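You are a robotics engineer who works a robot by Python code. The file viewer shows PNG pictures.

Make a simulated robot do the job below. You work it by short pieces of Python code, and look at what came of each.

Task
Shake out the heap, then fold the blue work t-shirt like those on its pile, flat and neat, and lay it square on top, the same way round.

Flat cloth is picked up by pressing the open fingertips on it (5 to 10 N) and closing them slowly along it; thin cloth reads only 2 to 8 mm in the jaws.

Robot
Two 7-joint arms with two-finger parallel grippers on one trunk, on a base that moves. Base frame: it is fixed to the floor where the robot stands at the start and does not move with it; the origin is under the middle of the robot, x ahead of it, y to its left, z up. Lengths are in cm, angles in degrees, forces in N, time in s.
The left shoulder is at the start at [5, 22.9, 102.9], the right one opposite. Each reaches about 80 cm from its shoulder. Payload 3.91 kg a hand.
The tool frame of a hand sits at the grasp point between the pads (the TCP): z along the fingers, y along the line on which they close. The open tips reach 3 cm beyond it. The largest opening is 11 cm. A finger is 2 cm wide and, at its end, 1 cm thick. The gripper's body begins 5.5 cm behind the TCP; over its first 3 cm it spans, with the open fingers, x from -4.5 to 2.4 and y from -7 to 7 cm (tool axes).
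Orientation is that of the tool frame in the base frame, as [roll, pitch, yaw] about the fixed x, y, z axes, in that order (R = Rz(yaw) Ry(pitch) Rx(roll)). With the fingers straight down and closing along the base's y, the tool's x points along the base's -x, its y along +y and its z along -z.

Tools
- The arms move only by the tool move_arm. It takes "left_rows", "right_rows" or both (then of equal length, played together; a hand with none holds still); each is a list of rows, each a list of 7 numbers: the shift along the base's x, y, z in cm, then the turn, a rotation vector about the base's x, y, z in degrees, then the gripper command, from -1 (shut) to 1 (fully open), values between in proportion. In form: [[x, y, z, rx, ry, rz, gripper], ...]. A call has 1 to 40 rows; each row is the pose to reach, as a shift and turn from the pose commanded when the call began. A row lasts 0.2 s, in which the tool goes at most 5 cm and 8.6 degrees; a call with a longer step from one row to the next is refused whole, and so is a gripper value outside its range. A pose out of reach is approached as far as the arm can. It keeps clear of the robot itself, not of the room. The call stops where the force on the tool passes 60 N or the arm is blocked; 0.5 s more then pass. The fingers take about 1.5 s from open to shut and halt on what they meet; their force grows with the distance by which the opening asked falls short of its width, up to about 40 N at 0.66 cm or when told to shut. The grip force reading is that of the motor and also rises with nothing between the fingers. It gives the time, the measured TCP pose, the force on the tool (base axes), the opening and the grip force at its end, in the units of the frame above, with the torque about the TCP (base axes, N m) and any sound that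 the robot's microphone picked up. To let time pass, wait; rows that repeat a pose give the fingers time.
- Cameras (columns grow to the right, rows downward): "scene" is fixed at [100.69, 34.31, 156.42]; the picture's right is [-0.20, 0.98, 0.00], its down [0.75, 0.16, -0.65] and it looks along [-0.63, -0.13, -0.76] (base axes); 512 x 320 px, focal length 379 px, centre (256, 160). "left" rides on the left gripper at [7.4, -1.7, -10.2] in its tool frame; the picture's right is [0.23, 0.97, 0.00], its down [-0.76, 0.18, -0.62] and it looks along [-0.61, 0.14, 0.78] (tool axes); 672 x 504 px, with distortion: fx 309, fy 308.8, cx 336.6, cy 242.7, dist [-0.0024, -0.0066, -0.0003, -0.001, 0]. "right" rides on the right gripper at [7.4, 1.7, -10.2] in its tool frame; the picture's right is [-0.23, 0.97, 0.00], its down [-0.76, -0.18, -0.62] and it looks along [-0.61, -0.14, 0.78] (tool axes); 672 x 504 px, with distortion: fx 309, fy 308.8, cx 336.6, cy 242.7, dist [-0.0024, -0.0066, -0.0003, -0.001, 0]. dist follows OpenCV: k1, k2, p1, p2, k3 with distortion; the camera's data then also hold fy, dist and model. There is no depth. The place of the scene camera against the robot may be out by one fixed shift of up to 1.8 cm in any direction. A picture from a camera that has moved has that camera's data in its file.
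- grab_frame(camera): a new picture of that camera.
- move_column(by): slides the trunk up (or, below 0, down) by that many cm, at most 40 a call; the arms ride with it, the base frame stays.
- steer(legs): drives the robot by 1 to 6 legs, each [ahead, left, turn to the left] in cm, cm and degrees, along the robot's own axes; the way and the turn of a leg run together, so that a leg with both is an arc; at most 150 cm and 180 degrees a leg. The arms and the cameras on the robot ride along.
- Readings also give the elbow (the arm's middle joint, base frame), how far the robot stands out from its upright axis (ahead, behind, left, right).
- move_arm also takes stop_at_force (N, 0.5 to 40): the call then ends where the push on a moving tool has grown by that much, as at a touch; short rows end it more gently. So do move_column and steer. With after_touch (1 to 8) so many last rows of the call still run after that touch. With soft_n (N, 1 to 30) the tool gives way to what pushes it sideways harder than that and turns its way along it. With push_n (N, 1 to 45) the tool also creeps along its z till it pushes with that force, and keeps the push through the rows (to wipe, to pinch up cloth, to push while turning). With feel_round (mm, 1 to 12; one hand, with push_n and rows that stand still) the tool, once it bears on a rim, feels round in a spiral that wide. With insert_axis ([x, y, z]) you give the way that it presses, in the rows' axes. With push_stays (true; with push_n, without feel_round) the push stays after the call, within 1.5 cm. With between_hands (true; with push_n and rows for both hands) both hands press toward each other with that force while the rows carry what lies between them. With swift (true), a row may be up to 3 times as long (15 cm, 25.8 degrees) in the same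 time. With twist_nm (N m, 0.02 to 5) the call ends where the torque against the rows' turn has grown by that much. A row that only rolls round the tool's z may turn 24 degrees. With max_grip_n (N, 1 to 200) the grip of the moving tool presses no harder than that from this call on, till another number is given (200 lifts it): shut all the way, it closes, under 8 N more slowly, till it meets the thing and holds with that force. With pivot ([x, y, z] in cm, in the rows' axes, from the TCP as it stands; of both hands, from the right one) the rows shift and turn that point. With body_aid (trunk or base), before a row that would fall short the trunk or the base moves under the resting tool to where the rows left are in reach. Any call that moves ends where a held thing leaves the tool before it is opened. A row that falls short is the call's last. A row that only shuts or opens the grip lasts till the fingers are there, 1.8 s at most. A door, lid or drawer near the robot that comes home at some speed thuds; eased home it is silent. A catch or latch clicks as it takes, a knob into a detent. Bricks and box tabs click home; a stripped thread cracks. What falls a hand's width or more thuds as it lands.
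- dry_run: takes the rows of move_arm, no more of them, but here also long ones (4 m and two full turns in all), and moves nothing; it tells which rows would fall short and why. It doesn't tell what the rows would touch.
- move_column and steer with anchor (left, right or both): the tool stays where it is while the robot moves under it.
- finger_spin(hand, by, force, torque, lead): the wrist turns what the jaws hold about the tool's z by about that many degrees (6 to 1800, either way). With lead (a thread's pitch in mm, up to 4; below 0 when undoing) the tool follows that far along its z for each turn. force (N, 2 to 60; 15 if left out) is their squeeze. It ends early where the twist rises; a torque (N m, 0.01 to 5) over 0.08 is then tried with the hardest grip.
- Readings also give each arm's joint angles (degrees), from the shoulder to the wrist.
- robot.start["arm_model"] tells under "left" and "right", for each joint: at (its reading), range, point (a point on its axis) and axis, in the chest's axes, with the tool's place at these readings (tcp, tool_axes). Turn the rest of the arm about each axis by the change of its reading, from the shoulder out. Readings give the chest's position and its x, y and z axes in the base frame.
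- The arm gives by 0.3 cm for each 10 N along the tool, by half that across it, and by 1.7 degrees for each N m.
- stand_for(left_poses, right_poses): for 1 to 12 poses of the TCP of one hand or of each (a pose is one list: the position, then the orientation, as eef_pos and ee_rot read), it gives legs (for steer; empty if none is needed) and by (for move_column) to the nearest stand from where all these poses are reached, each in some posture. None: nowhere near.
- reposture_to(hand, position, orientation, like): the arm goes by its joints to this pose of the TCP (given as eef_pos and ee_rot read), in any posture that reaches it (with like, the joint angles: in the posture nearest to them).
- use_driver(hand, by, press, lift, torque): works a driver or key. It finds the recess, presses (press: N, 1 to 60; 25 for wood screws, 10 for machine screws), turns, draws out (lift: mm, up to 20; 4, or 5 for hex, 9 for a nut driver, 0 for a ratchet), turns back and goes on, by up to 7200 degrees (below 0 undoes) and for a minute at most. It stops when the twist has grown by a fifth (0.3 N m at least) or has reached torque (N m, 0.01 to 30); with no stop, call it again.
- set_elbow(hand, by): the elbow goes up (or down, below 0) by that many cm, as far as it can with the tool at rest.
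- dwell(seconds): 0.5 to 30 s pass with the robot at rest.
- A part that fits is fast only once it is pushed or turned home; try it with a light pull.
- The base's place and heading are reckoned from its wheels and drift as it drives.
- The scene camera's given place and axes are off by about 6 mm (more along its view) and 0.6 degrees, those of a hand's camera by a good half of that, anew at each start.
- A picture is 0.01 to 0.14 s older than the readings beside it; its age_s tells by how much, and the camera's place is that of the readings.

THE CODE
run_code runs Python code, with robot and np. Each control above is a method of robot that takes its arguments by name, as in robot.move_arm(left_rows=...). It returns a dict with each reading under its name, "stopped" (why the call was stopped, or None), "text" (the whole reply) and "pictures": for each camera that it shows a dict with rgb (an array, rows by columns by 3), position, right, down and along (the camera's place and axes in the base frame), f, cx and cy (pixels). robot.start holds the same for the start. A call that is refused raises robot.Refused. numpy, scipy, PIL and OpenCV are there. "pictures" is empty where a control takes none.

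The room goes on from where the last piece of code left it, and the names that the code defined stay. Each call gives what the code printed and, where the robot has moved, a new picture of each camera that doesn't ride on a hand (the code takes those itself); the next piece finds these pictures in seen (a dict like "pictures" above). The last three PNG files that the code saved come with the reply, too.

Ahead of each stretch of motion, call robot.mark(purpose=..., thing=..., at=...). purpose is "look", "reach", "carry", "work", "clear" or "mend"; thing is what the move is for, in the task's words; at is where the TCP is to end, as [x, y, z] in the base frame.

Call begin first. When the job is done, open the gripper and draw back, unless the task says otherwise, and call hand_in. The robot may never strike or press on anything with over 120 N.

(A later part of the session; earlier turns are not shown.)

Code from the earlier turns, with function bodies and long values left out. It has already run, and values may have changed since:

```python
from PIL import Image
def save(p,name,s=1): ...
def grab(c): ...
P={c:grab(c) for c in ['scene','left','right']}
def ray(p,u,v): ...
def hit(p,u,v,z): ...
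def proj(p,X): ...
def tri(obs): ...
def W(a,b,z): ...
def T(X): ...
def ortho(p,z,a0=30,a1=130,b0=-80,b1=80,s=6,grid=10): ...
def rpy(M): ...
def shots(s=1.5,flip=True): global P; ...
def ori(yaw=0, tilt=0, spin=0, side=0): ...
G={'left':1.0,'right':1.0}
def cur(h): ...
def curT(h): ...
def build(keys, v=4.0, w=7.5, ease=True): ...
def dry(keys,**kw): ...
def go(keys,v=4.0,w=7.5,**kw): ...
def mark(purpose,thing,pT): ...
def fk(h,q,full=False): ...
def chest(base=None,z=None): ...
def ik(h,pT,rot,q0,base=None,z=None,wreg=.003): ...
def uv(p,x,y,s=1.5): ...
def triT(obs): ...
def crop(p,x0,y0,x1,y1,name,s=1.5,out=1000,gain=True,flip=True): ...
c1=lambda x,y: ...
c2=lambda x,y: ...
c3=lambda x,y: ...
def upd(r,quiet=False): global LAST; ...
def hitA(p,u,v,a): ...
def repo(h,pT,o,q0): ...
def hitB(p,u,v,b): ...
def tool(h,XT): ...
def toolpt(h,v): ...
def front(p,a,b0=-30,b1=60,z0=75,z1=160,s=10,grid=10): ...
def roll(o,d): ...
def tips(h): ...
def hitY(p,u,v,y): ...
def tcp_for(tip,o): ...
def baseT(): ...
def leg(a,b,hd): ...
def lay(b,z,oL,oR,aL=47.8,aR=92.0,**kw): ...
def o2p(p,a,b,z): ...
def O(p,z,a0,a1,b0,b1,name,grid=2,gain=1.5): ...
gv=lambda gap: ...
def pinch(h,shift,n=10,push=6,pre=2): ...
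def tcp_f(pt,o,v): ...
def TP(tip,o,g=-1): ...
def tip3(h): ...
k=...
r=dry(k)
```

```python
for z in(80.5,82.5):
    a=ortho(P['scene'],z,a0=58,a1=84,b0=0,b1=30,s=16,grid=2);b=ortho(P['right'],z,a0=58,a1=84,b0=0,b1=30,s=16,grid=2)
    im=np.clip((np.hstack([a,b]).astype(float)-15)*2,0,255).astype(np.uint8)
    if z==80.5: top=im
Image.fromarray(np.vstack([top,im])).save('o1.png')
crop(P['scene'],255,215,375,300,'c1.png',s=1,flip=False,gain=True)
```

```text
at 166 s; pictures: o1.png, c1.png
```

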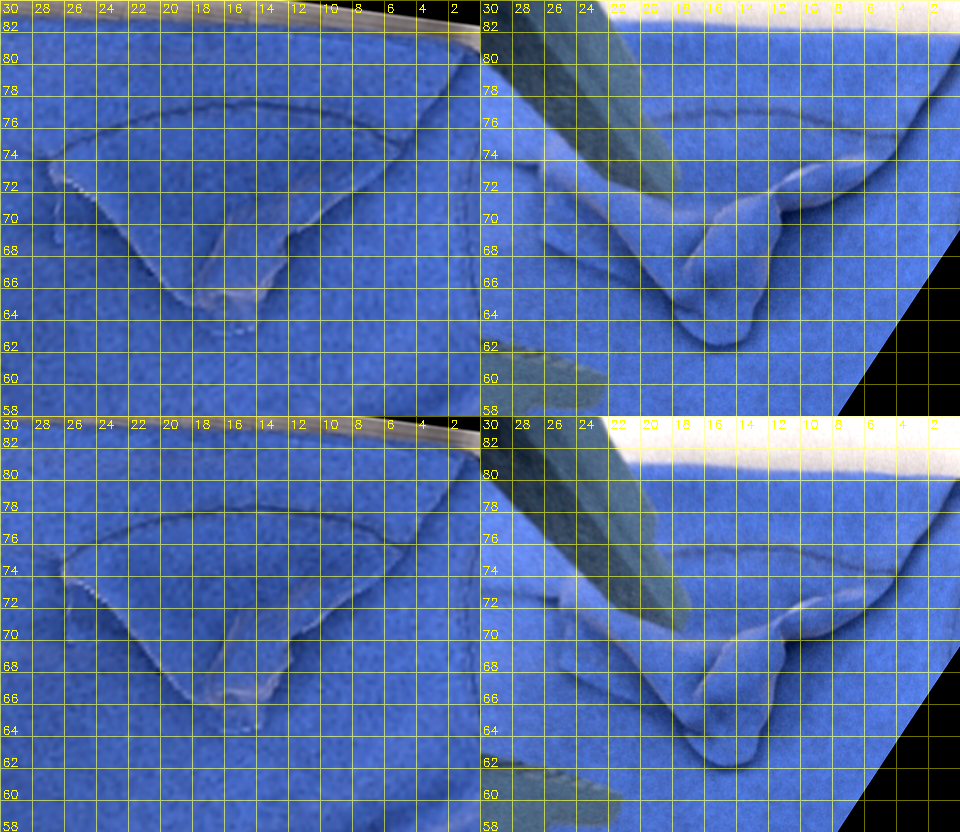

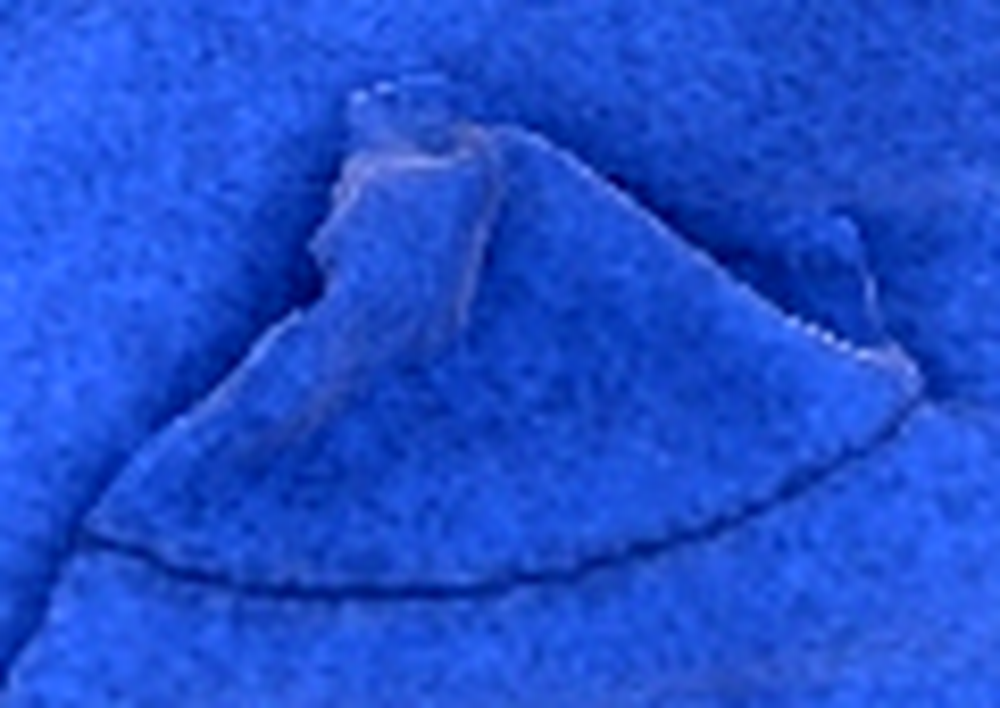

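```python
mark('reach','blue work t-shirt: near cuff and near hem corner',(44,10,90))
upd(robot.steer(legs=[leg(11,39,0)]))
k=[{'left':TP((47.5,63.3,88),ori(0,0,-90),gv(4.0)),'right':TP((44,9,87),ori(0,15,90),gv(5))}]
r=dry(k);assert 'every row' in r['text']
go(k)
shots();P18=P;O(P['left'],80.5,38,62,50,72,'o1.png',grid=1)
```

```text
t 168.2 stopped None
  left T [ 48.7  65.8 100. ] rpy [-179.9, 0.3, 112.1] F [0.2, 0.3, 0.5] gap 4.82 gf 0.1 J [118.4, 64.0, -109.3, 120.0, 104.0, -89.4, -33.4]
  right T [ 43.1  17.5 100. ] rpy [179.9, 0.0, -87.8] F [0.2, 0.0, -0.4] gap 4.75 gf 0.0 J [109.4, 61.5, -95.9, 132.3, 104.4, -92.1, -2.3]
  base [10.9 39.4] 19.5 chest z 112.05
DRY: every row is in reach
t 170.1 stopped None
  left T [47.5 63.3 91. ] rpy [-179.8, 0.0, 109.5] F [0.3, 0.3, 0.1] gap 4.03 gf 0.0 J [108.9, 60.6, -115.8, 124.6, 92.6, -77.4, -28.2]
  right T [43.3  9.  90. ] rpy [-165.2, 0.1, -70.7] F [0.1, 0.2, 0.3] gap 5.08 gf 0.0 J [95.7, 85.4, -105.1, 141.1, 70.4, -75.6, -31.7]
  base [10.8 38.9] 19.4 chest z 111.91
  > left joints allow a turn about the tool's z of: [140.0, -200.0]
  > right joints allow a turn about the tool's z of: [200.0, -140.0]
at 170 s; pictures: scene, l.png, r.png, o1.png
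```

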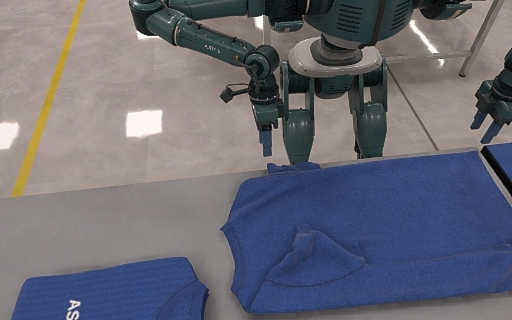

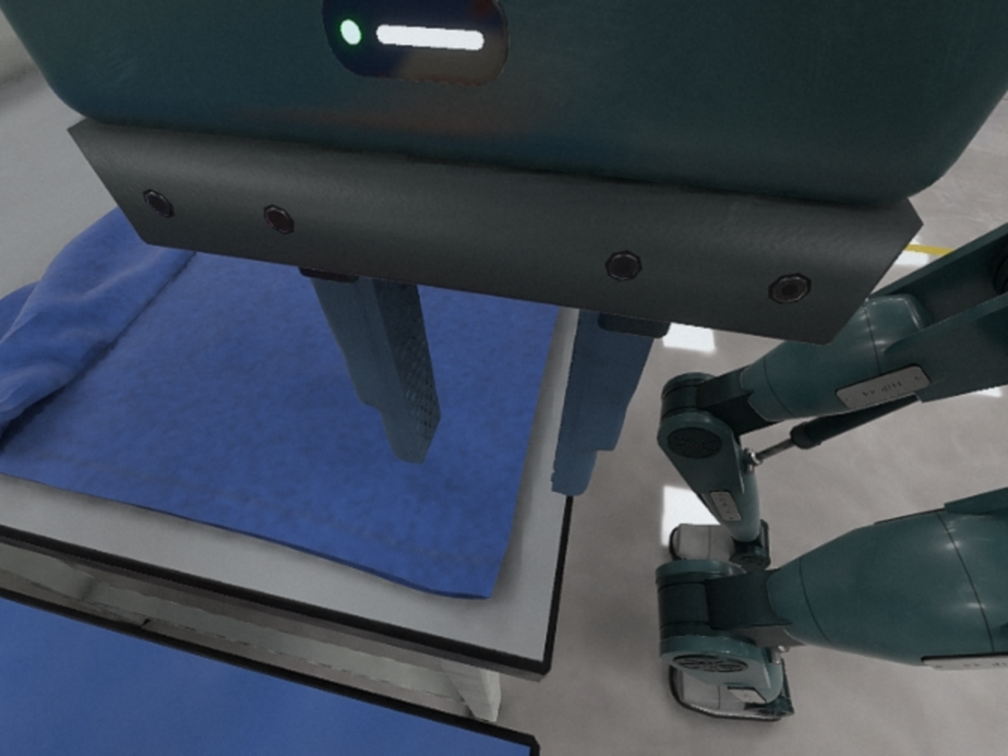

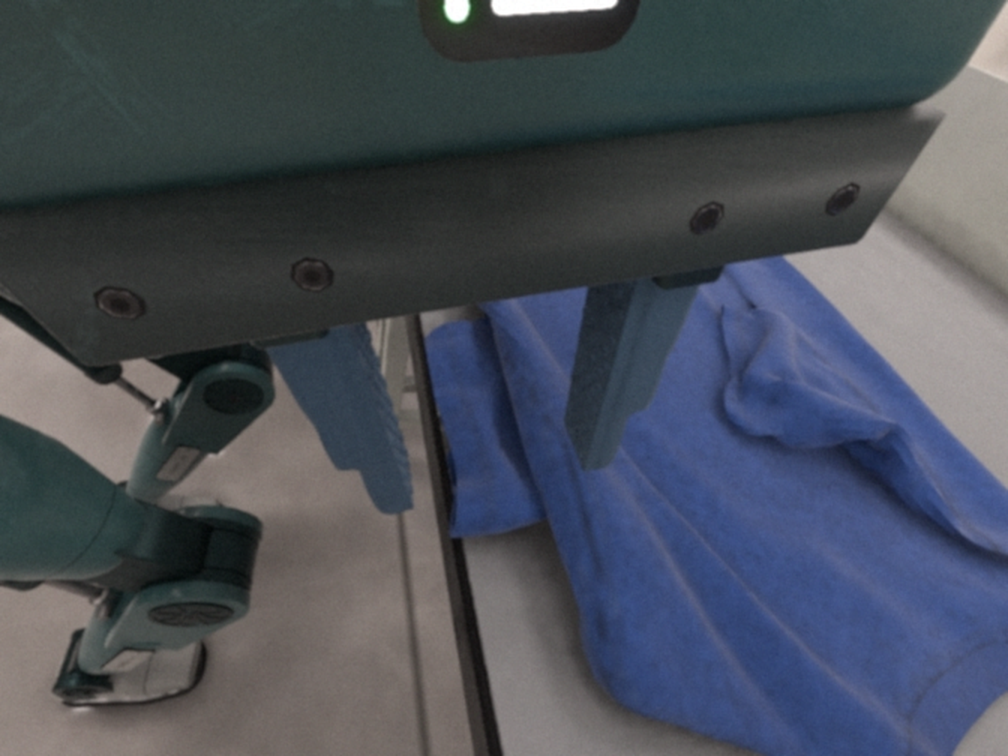

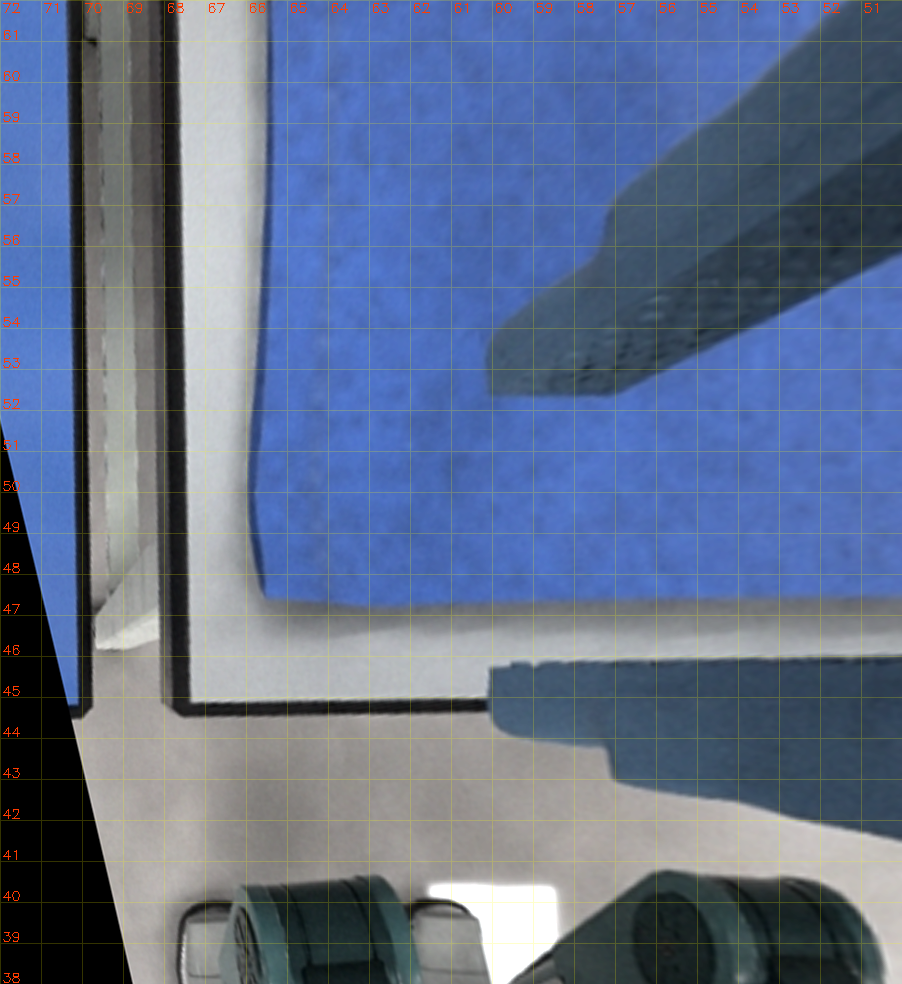

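```python
O(P['right'],80.5,38,64,0,26,'o2.png',grid=1)
print('cuff top',triT([uv(P['right'],451,537),(P['scene'],267.3,163.5)]))
print('hem corner',triT([uv(P['left'],488,598),(P['scene'],477.5,151)]))
print('table corner',triT([uv(P['left'],545,678),(P['scene'],478,147.5)]))
print('shoulder',triT([uv(P['right'],615,703),(P['scene'],242,181)]))
crop(P['right'],380,290,660,570,'c1.png')
```

```text
cuff top (array([43.7, 10.1, 79.8]), [0.34, 0.34])
hem corner (array([47.7, 66. , 81.3]), [0.32, 0.32])
table corner (array([45. , 68.1, 79.7]), [0.53, 0.53])
shoulder (array([48.8,  2.7, 80.3]), [0.43, 0.43])
at 170 s; pictures: o2.png, c1.png
```

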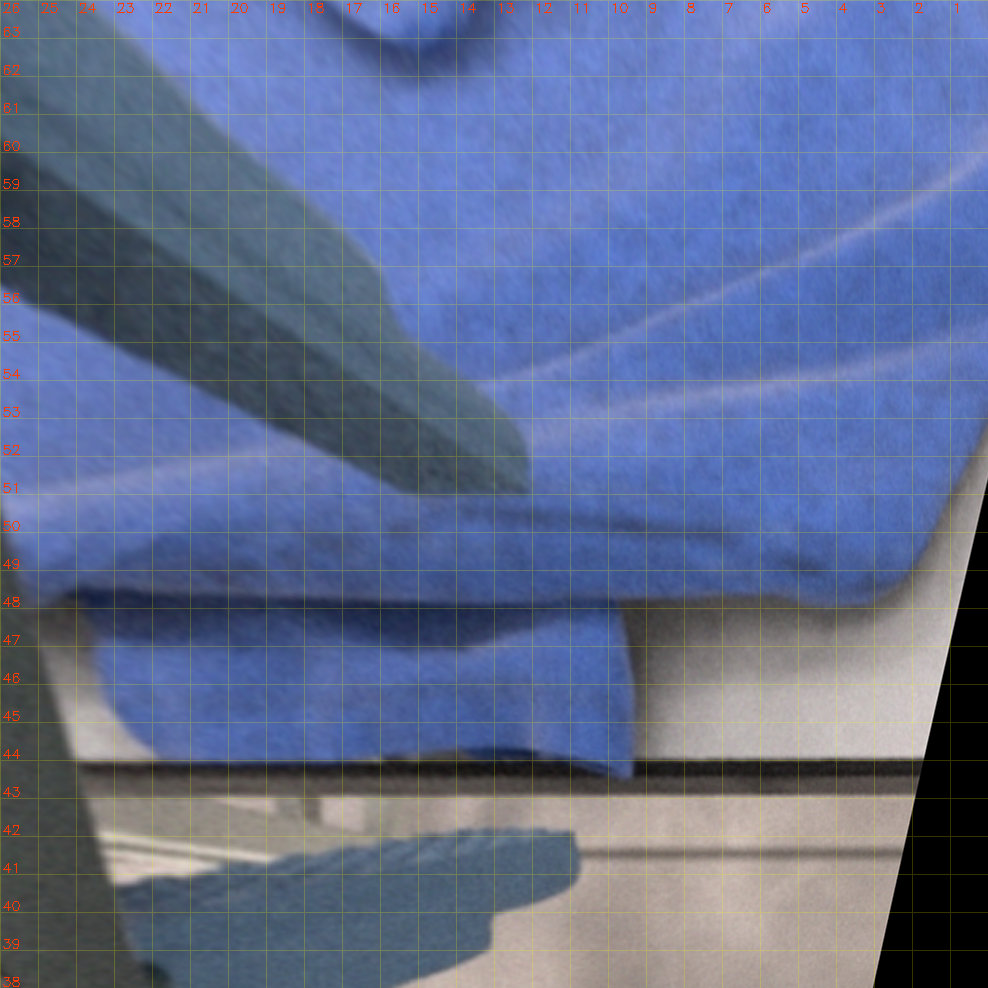

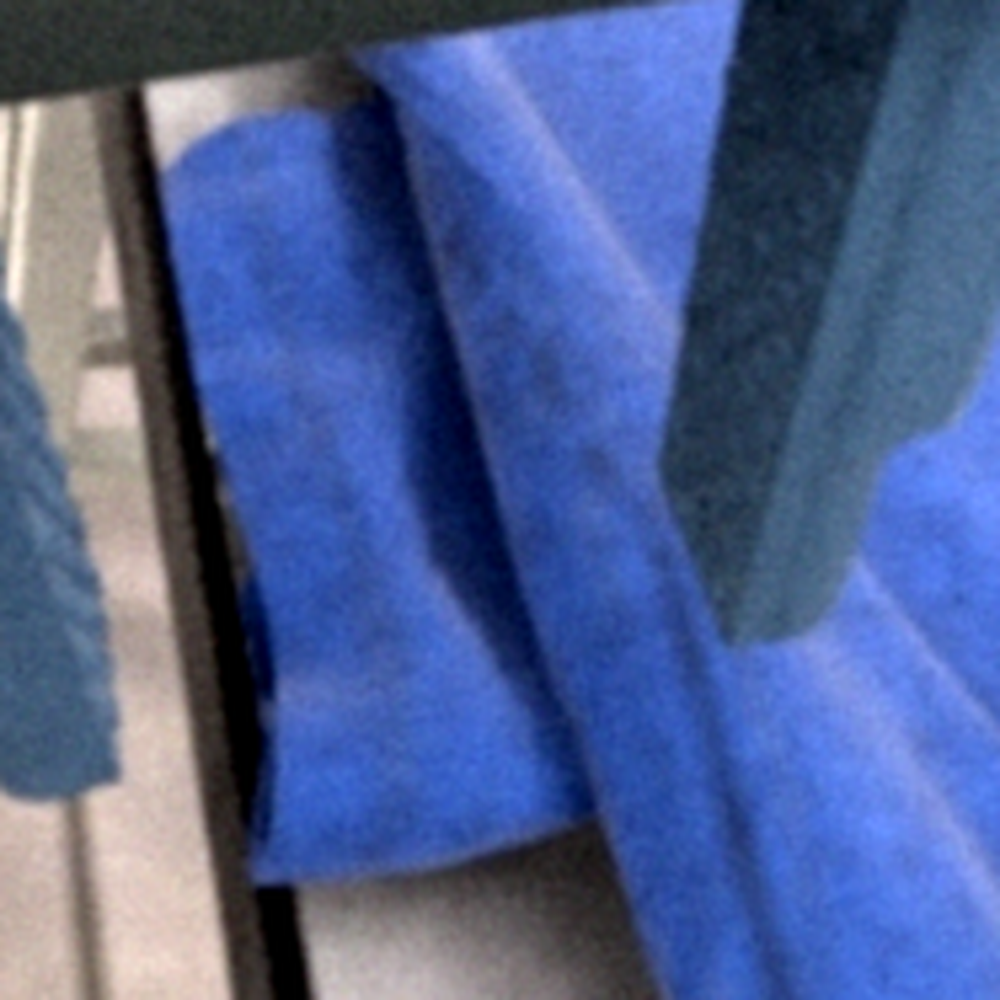

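```python
k=[{'left':TP((48.3,63.8,81.6),ori(0,0,-90),gv(4.0)),'right':TP((44.5,10.8,81.5),ori(0,0,90),gv(3.5)),'v':2.5}]
r=dry(k);assert 'every row' in r['text']
mark('reach','blue work t-shirt: near cuff and near hem corner',(44.5,10.8,83.2))
go(k)
go([{'left':(None,None,None),'right':(None,None,None),'n':6}],push_n=5)
shots();
```

```text
DRY: every row is in reach
t 171.2 stopped None
  left T [48.3 63.8 84.6] rpy [179.8, -0.1, 109.1] F [0.2, 0.5, 0.3] gap 4.03 gf 0.1 J [100.2, 58.7, -119.4, 120.7, 83.6, -69.6, -28.4]
  right T [44.5 10.7 84.4] rpy [-179.8, 0.0, -70.8] F [0.2, -0.2, -0.2] gap 3.49 gf 0.1 J [91.7, 71.2, -110.7, 127.6, 78.4, -74.5, -32.0]
  base [10.8 38.9] 19.4 chest z 112.1
  > left joints allow a turn about the tool's z of: [140.0, -200.0]
  > right joints allow a turn about the tool's z of: [200.0, -140.0]
t 172.8 stopped None
  left T [48.3 63.9 83.6] rpy [179.8, -0.1, 109.2] F [0.1, 0.1, 0.3] gap 4.03 gf 0.1 J [98.8, 58.4, -119.8, 120.0, 82.3, -68.4, -28.2]
  right T [44.5 10.8 83.4] rpy [-179.6, 0.0, -70.7] F [0.2, -0.1, 0.3] gap 3.49 gf 0.2 J [90.3, 70.7, -111.2, 127.1, 76.8, -73.2, -31.7]
  base [10.8 38.9] 19.4 chest z 112.1
  > left_mean force: [0.25, 0.26, 0.08]
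  > right_mean force: [0.28, 0.02, 0.28]
  > left joints allow a turn about the tool's z of: [140.0, -200.0]
  > right joints allow a turn about the tool's z of: [200.0, -140.0]
at 173 s; pictures: scene, l.png, r.png
```

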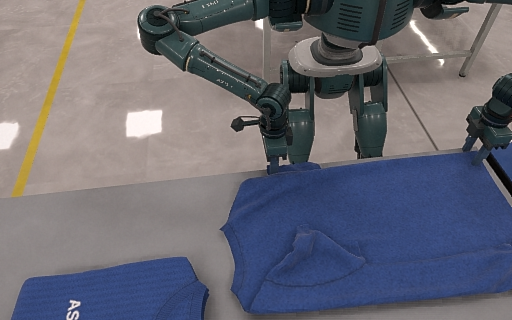

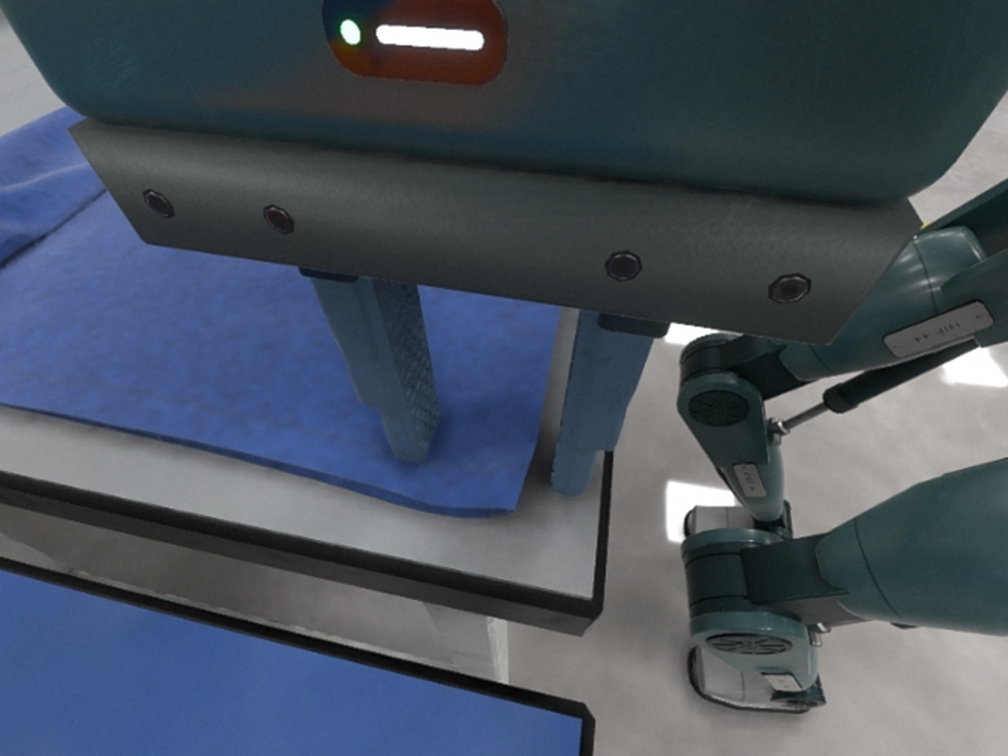

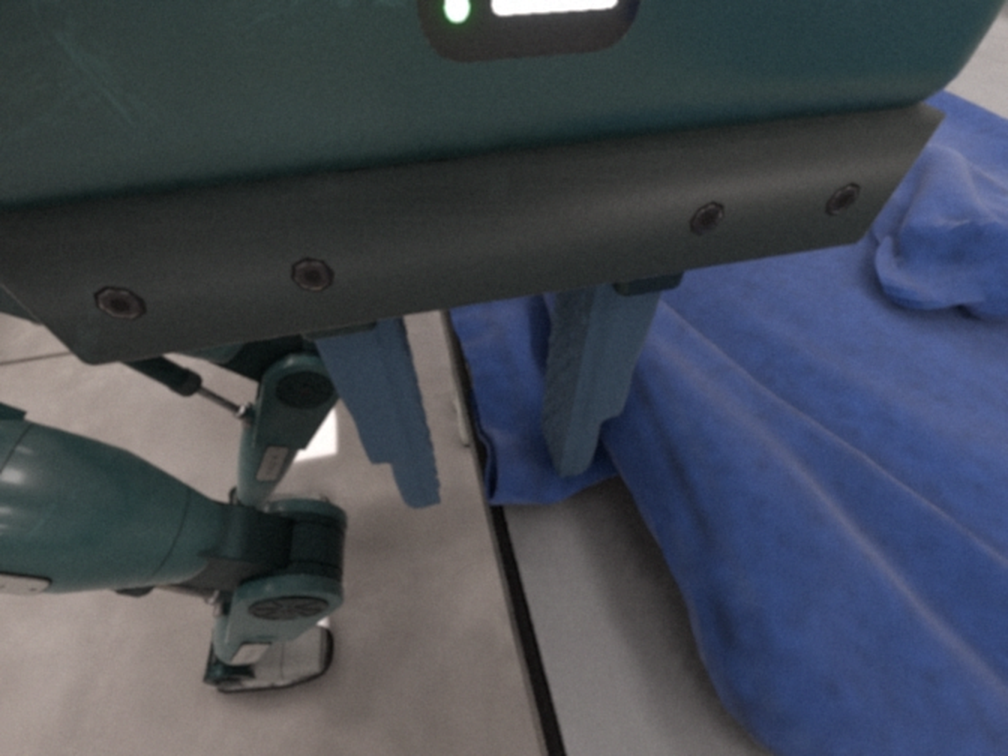

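```python
def pinch2(sh,n=9,push=5,pre=5):
    kw={}
    for h,s in sh.items():
        d=W(*s);g0=G[h]
        kw[h+'_rows']=[[0,0,0,0,0,0,g0]]*pre+[[*map(float,d*i/n),0,0,0,float(max(-1,g0+(-1-g0)*i/n))] for i in range(1,n+1)]+[[*map(float,d),0,0,0,-1]]*2
        G[h]=-1
    return upd(robot.move_arm(**kw,push_n=push))
pinch2({'left':(1.8,0,0),'right':(1.55,0,0)})
shots();
```

```text
t 176.4 stopped None
  left T [50.  63.9 83.4] rpy [179.8, 0.1, 109.1] F [-2.3, -1.0, 3.6] gap 0.32 gf 4.8 J [97.9, 56.6, -118.7, 116.1, 83.9, -68.1, -30.6]
  right T [45.9 10.8 83.1] rpy [-179.7, -0.3, -70.4] F [-2.9, -0.9, 4.8] gap 0.29 gf 19.8 J [89.7, 68.5, -110.5, 123.7, 77.6, -73.0, -33.1]
  base [10.8 38.9] 19.4 chest z 112.12
  > left_mean force: [-2.72, -1.01, 4.21]
  > right_mean force: [-2.98, -1.55, 4.95]
  > left joints allow a turn about the tool's z of: [140.0, -200.0]
  > right joints allow a turn about the tool's z of: [200.0, -140.0]
at 176 s; pictures: scene, l.png, r.png
```

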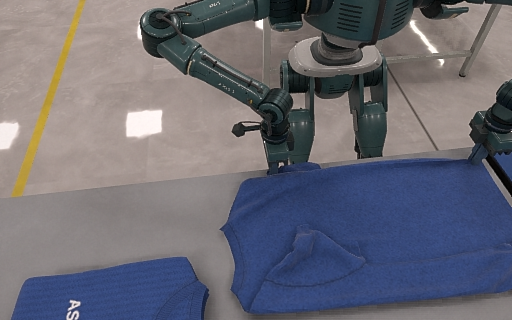

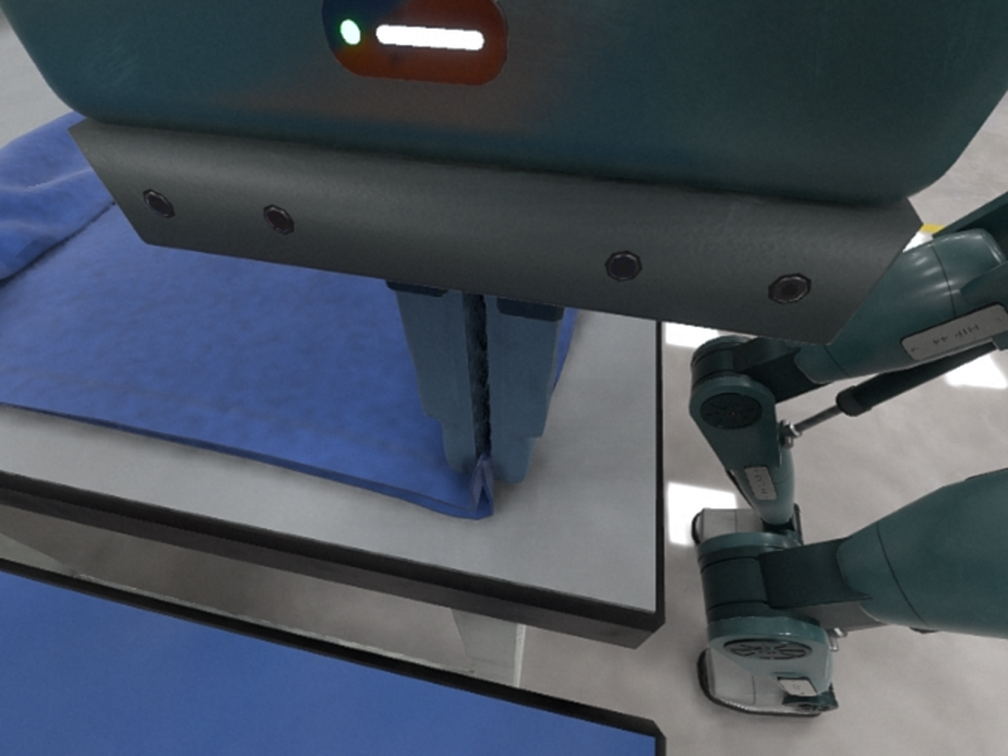

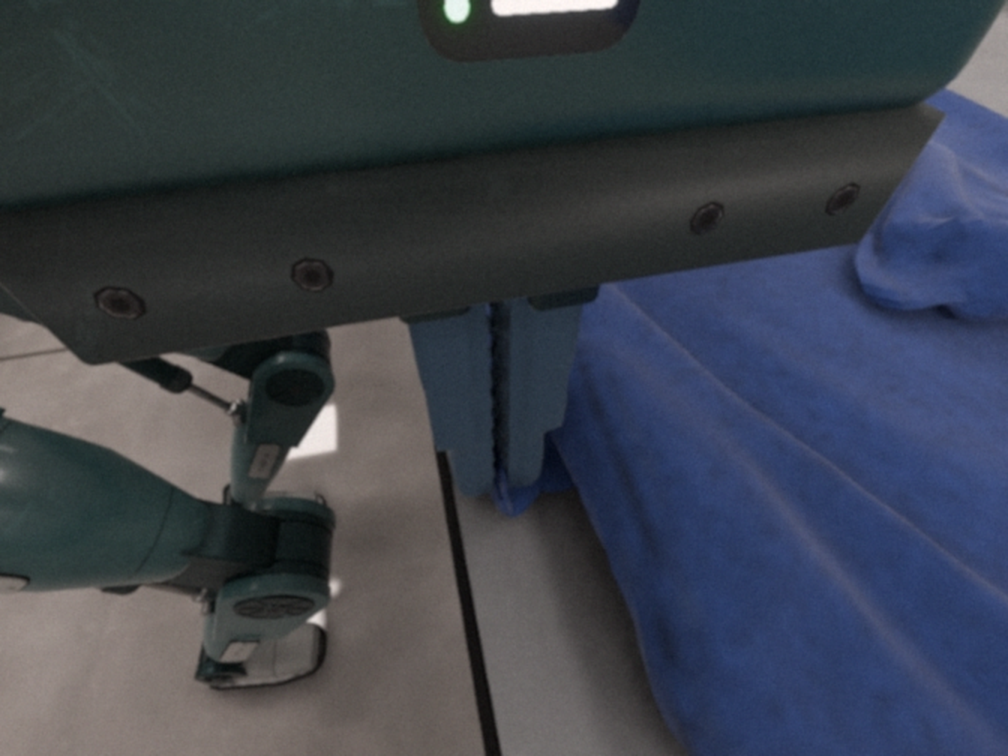

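```python
k=[{'left':TP((50.1,63.9,80.9),ori(0,0,-90)),'right':TP((45.9,10.8,80.7),ori(0,0,90)),'n':2},
   {'right':TP((40,12,82.5),ori(0,-5,90)),'v':2},
   {'left':TP((50.4,64.0,82.3),ori(0,0,-90)),'right':TP((36.3,14,87.5),ori(0,-12,90)),'v':2}]
r=dry(k);assert 'every row' in r['text']
mark('work','blue work t-shirt: fold the near side in',(71.3,15.5,85))
go(k,max_grip_n=200)
shots();O(P['scene'],81,25,95,-10,70,'o1.png',grid=5,gain=1.3)
```

```text
DRY: every row is in reach
t 178.9 stopped None
  left T [50.6 64.  85.1] rpy [179.8, 0.2, 109.6] F [0.1, -0.3, 0.4] gap 0.29 gf 4.2 J [99.5, 57.1, -117.3, 115.8, 86.1, -70.1, -31.6]
  right T [37.1 14.  90.3] rpy [168.1, 0.4, -70.7] F [0.1, 0.2, -0.3] gap 0.29 gf 19.9 J [95.4, 71.4, -103.6, 137.9, 95.8, -87.5, -24.3]
  base [10.8 38.9] 19.4 chest z 112.09
  > left joints allow a turn about the tool's z of: [140.0, -200.0]
  > right joints allow a turn about the tool's z of: [190.0, -140.0]
at 179 s; pictures: scene, l.png, r.png, o1.png
```

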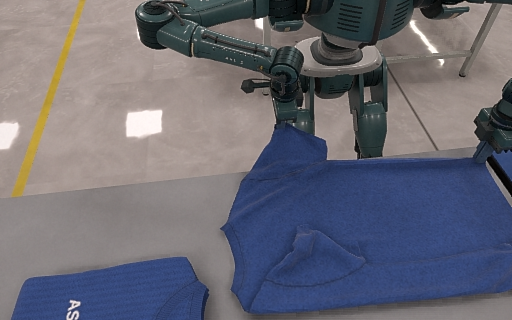

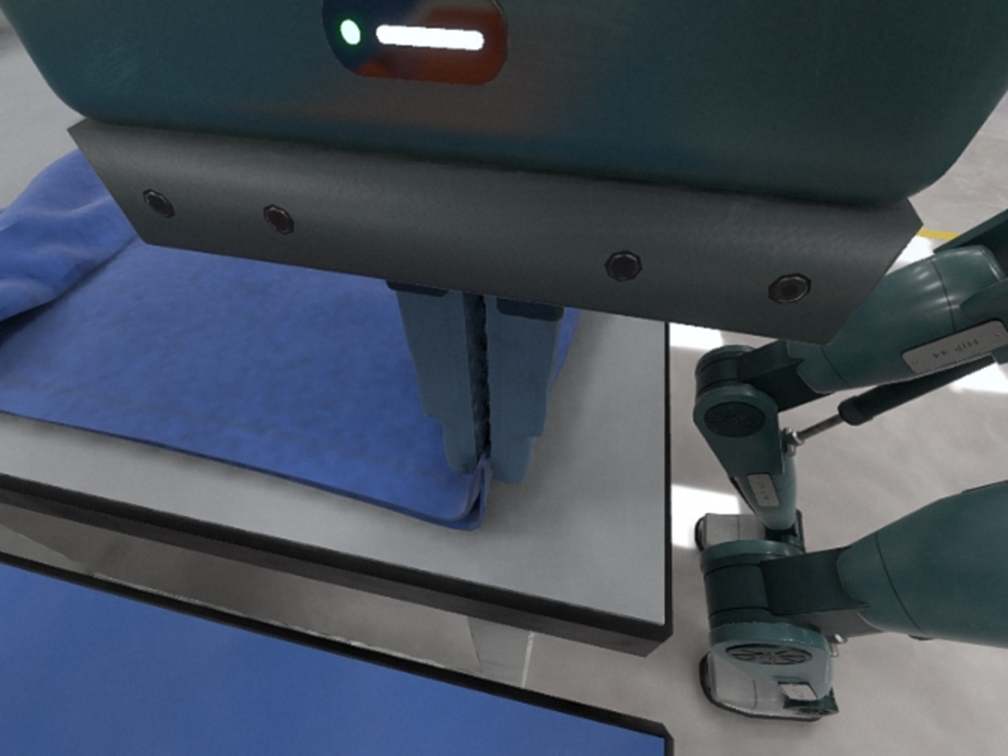

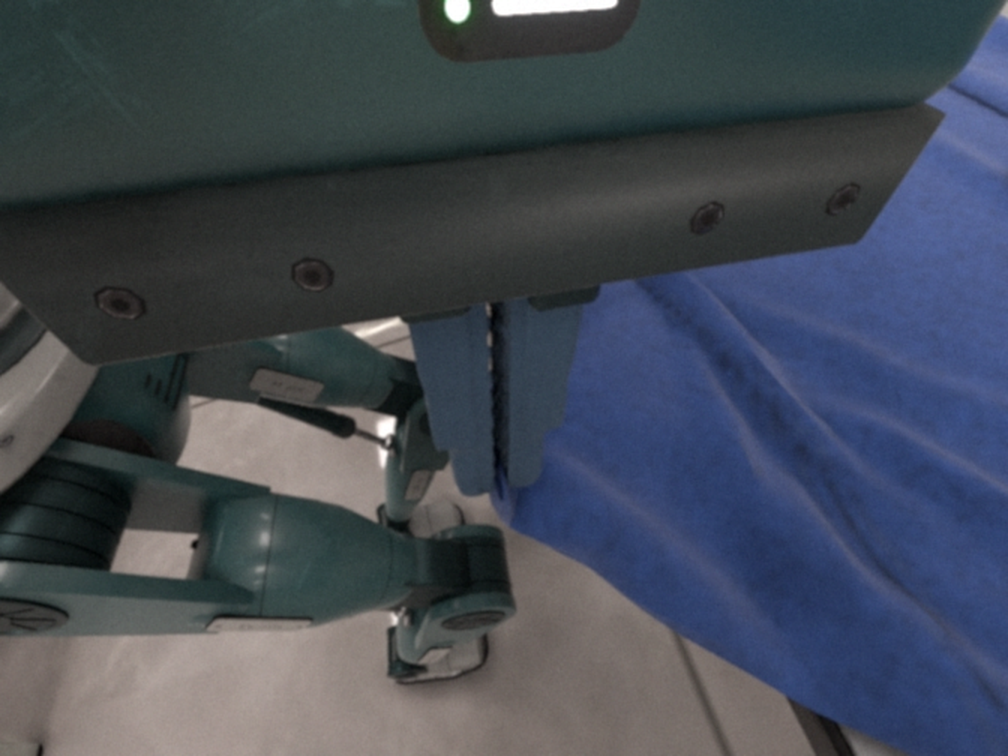

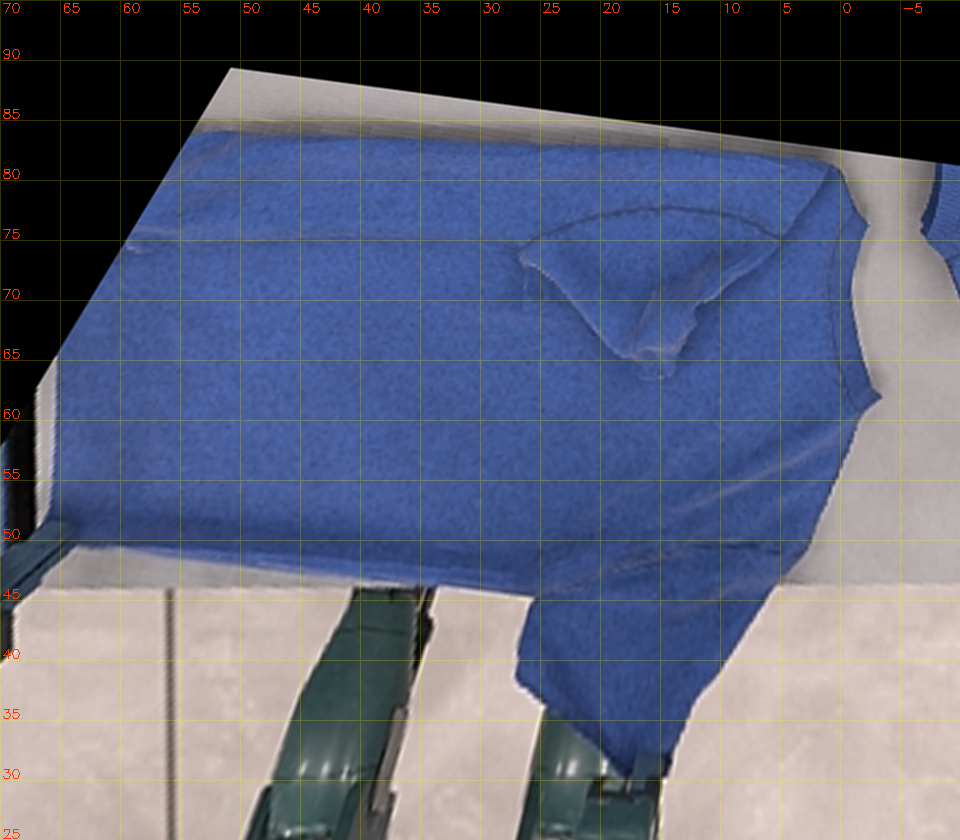

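```python
k=[{'left':TP((51.8,64.0,84.2),ori(0,0,-90)),'right':TP((40,14.3,94),ori(0,-10,90)),'v':2.5},
   {'left':TP((54,64.1,85.4),ori(0,0,-90)),'right':TP((48,14.7,98.3),ori(0,-5,90)),'v':2.5},
   {'left':TP((56.3,64.1,85.4),ori(0,-10,-90)),'right':TP((58,15,98.2),ori(0,-5,90)),'v':2.5},
   {'left':TP((58.2,64.1,84.5),ori(0,-20,-90)),'right':TP((66.5,15.3,93),ori(0,-5,90)),'v':2.5},
   {'left':TP((59.2,64.1,83.3),ori(0,-28,-90)),'right':TP((71,15.5,85.5),ori(0,-5,90)),'v':2.5}]
r=dry(k);assert 'every row' in r['text']
go(k)
shots();O(P['scene'],81,40,95,-10,70,'o1.png',grid=5,gain=1.3)
```

```text
DRY: every row is in reach
t 183.6 stopped None
  left T [60.5 64.  86. ] rpy [-151.8, -0.4, 109.3] F [0.0, 0.1, 0.4] gap 0.29 gf 4.5 J [91.1, 30.0, -112.5, 60.7, 114.9, -96.7, -62.8]
  right T [71.2 15.4 88.4] rpy [174.8, -0.2, -70.7] F [-0.2, 0.4, 0.3] gap 0.29 gf 20.1 J [89.0, 23.4, -99.7, 47.1, 98.1, -86.9, -66.8]
  base [10.8 38.9] 19.4 chest z 112.08
  > left joints allow a turn about the tool's z of: [110.0, -240.0]
  > right joints allow a turn about the tool's z of: [240.0, -100.0]
at 184 s; pictures: scene, l.png, r.png, o1.png
```

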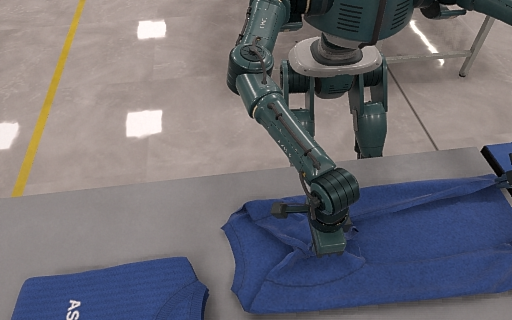

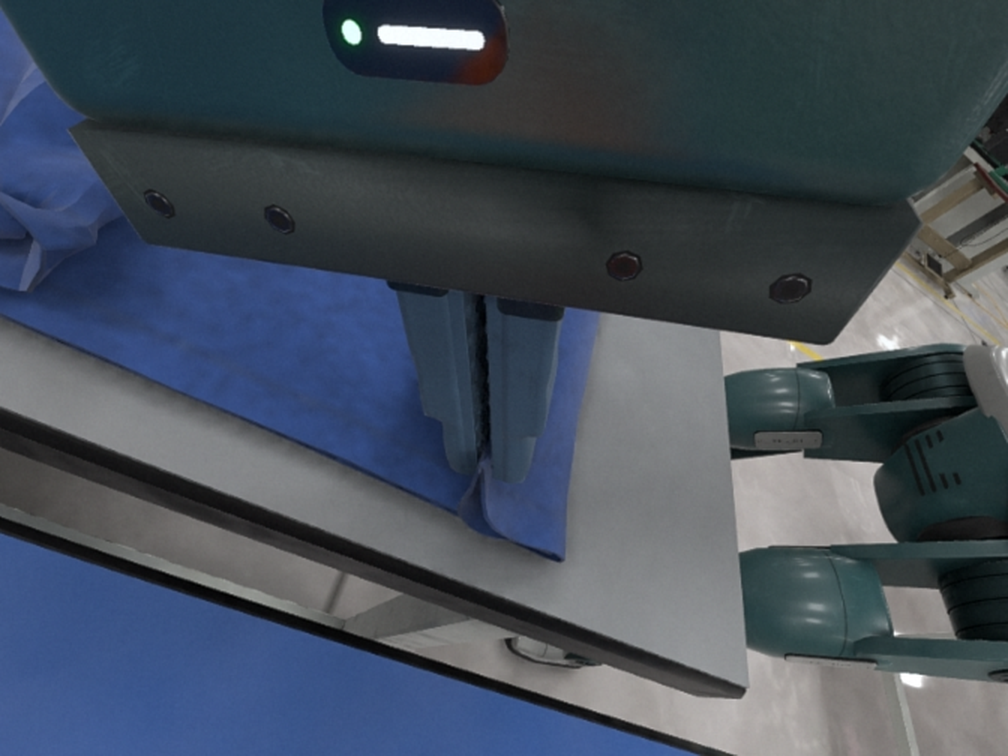

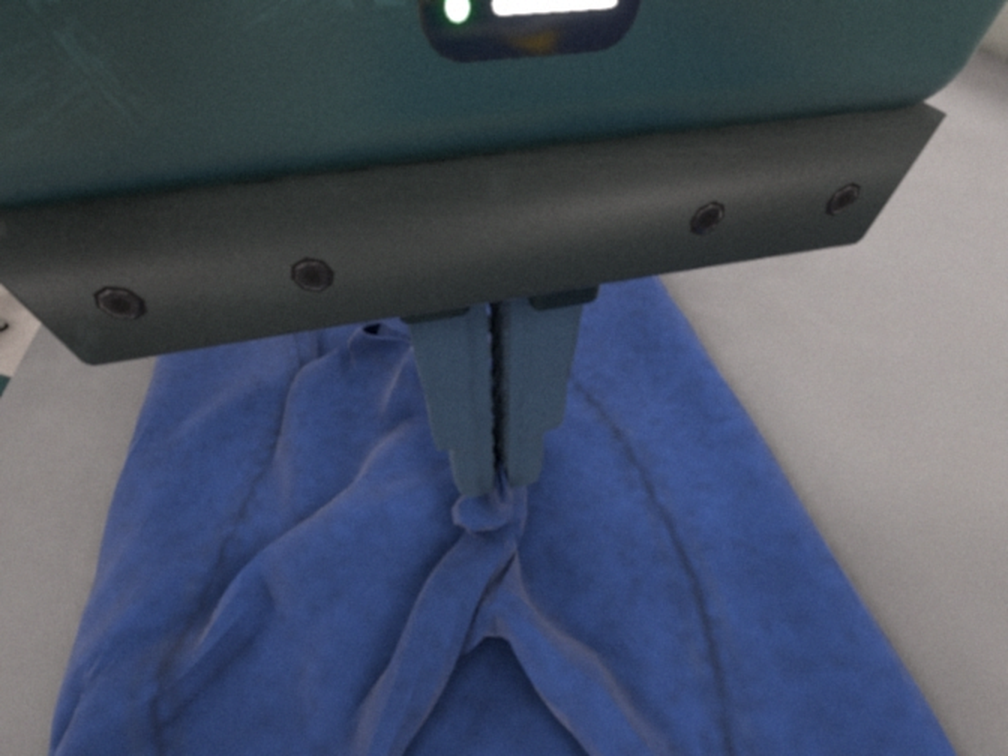

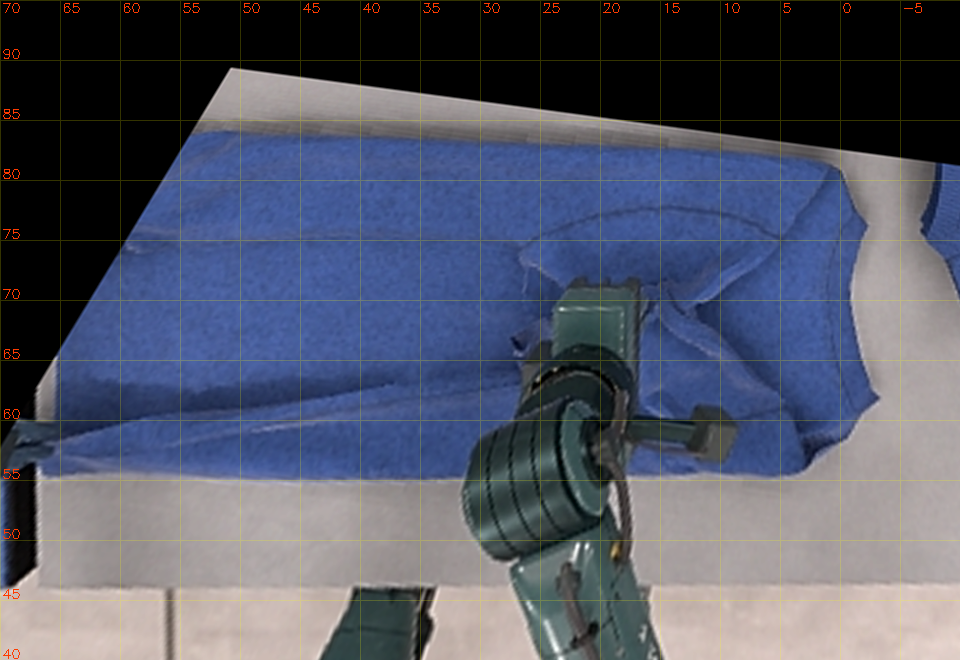

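```python
k=[{'left':TP((60.8,64.1,82.2),ori(0,-32,-90)),'right':TP((71.6,13.3,83.0),ori(0,-8,90)),'v':1.0}]
r=dry(k);assert 'every row' in r['text']
go(k)
shots();O(P['scene'],81,40,95,-10,70,'o1.png',grid=5,gain=1.3);crop(P['scene'],210,180,330,260,'c1.png',s=1,flip=False,gain=True)
```

```text
DRY: every row is in reach
t 185.0 stopped None
  left T [62.4 64.1 84.6] rpy [-148.1, 0.4, 109.5] F [-0.3, 0.1, 0.6] gap 0.29 gf 4.3 J [86.8, 22.8, -112.0, 44.6, 115.9, -101.7, -70.6]
  right T [72.1 13.3 86. ] rpy [171.9, 0.3, -70.7] F [-0.1, 0.3, 0.0] gap 0.29 gf 20.0 J [85.5, 18.7, -99.0, 32.8, 98.7, -88.6, -76.3]
  base [10.8 38.9] 19.4 chest z 112.08
  > left joints allow a turn about the tool's z of: [100.0, -250.0]
  > right joints allow a turn about the tool's z of: [250.0, -90.0]
at 185 s; pictures: scene, r.png, o1.png, c1.png
```

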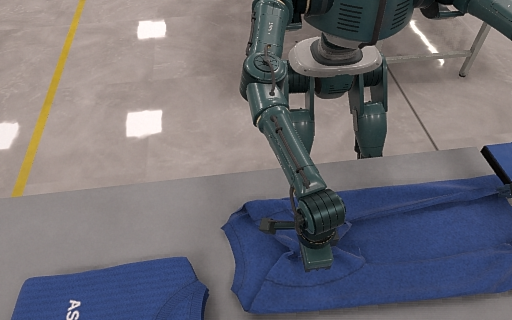

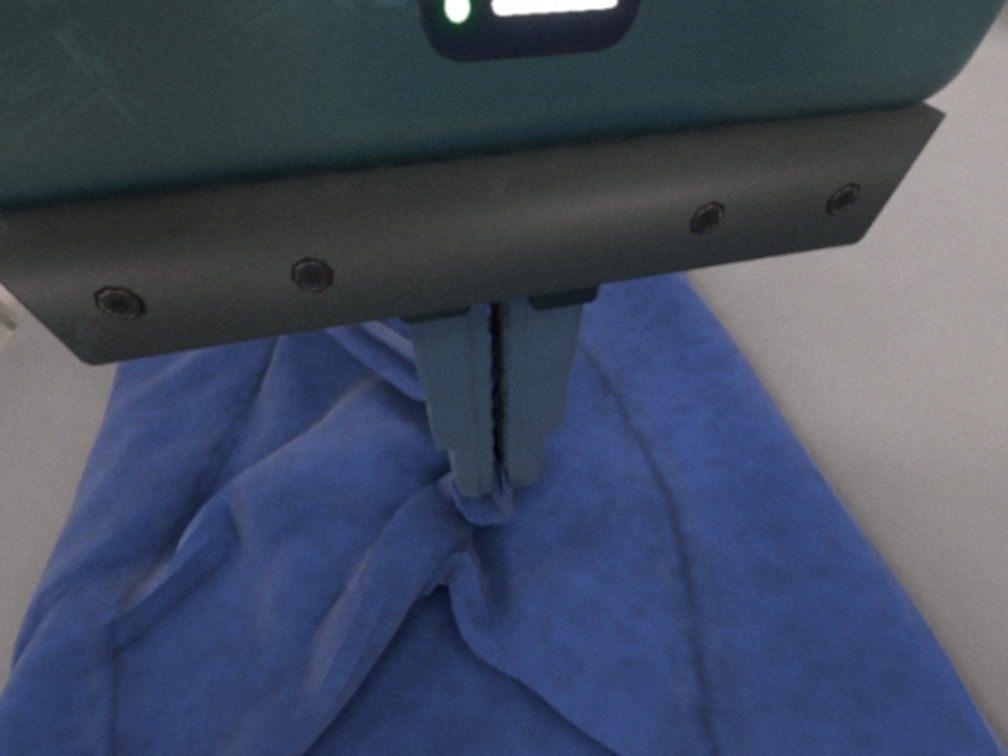

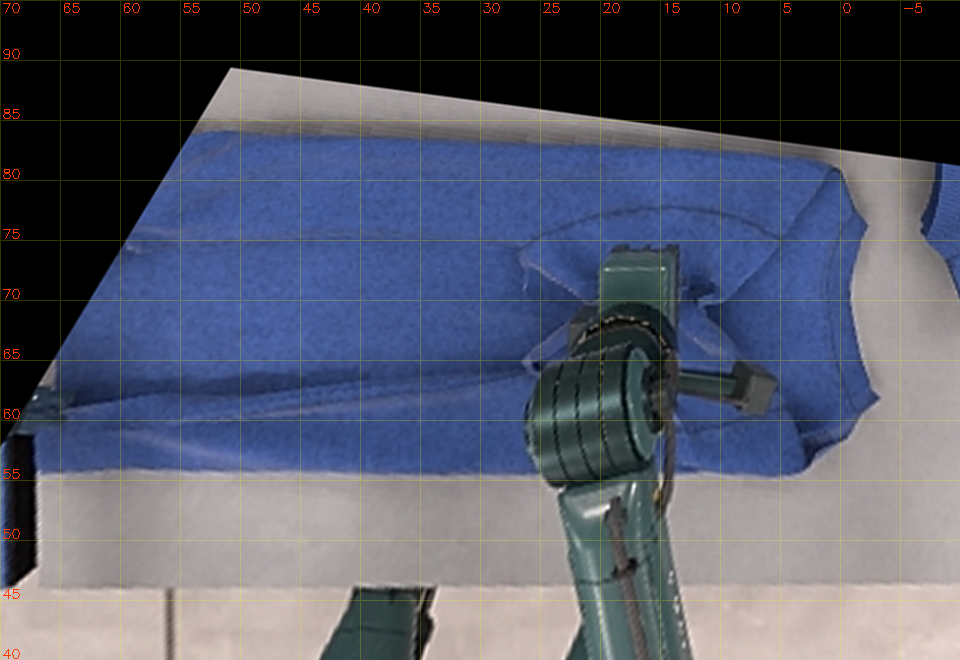

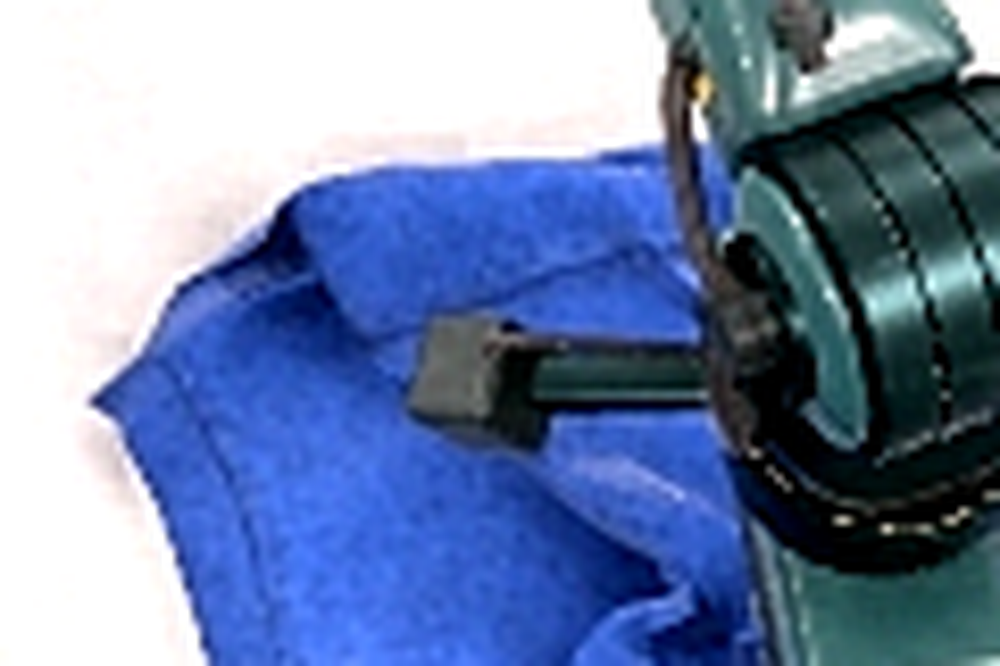

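```python
k=[{'left':TP((61.3,64.1,82.7),ori(0,-30,-90),gv(3)),'right':TP((71.8,13.3,83.2),ori(0,-6,90),gv(3)),'n':4},
   {'left':TP((63.5,64.1,85.5),ori(0,-18,-90),gv(4)),'right':TP((72.8,13.3,86),ori(0,0,90),gv(4)),'v':2},
   {'left':TP((66,60,102),ori(0,0,-90),gv(6)),'right':TP((68,4,101),ori(0,0,90),gv(6))}]
r=dry(k);assert 'every row' in r['text']
mark('clear','blue work t-shirt',(68,4,104))
go(k)
shots();P19=P;O(P['scene'],81,40,95,-10,70,'o1.png',grid=5,gain=1.3)
```

```text
DRY: every row is in reach
t 188.3 stopped None
  left T [ 66.1  60.1 105. ] rpy [-179.8, -0.6, 109.4] F [0.6, 0.3, -0.3] gap 5.98 gf 0.1 J [112.9, 31.7, -106.8, 71.5, 109.4, -92.7, -52.6]
  right T [ 68.   4. 104.] rpy [-179.8, -0.2, -70.6] F [0.5, 0.3, 0.1] gap 5.98 gf 0.1 J [105.3, 42.1, -97.0, 60.3, 97.9, -98.4, -72.0]
  base [10.8 38.9] 19.4 chest z 112.09
  > left joints allow a turn about the tool's z of: [120.0, -230.0]
  > right joints allow a turn about the tool's z of: [240.0, -100.0]
at 188 s; pictures: scene, l.png, r.png, o1.png
```

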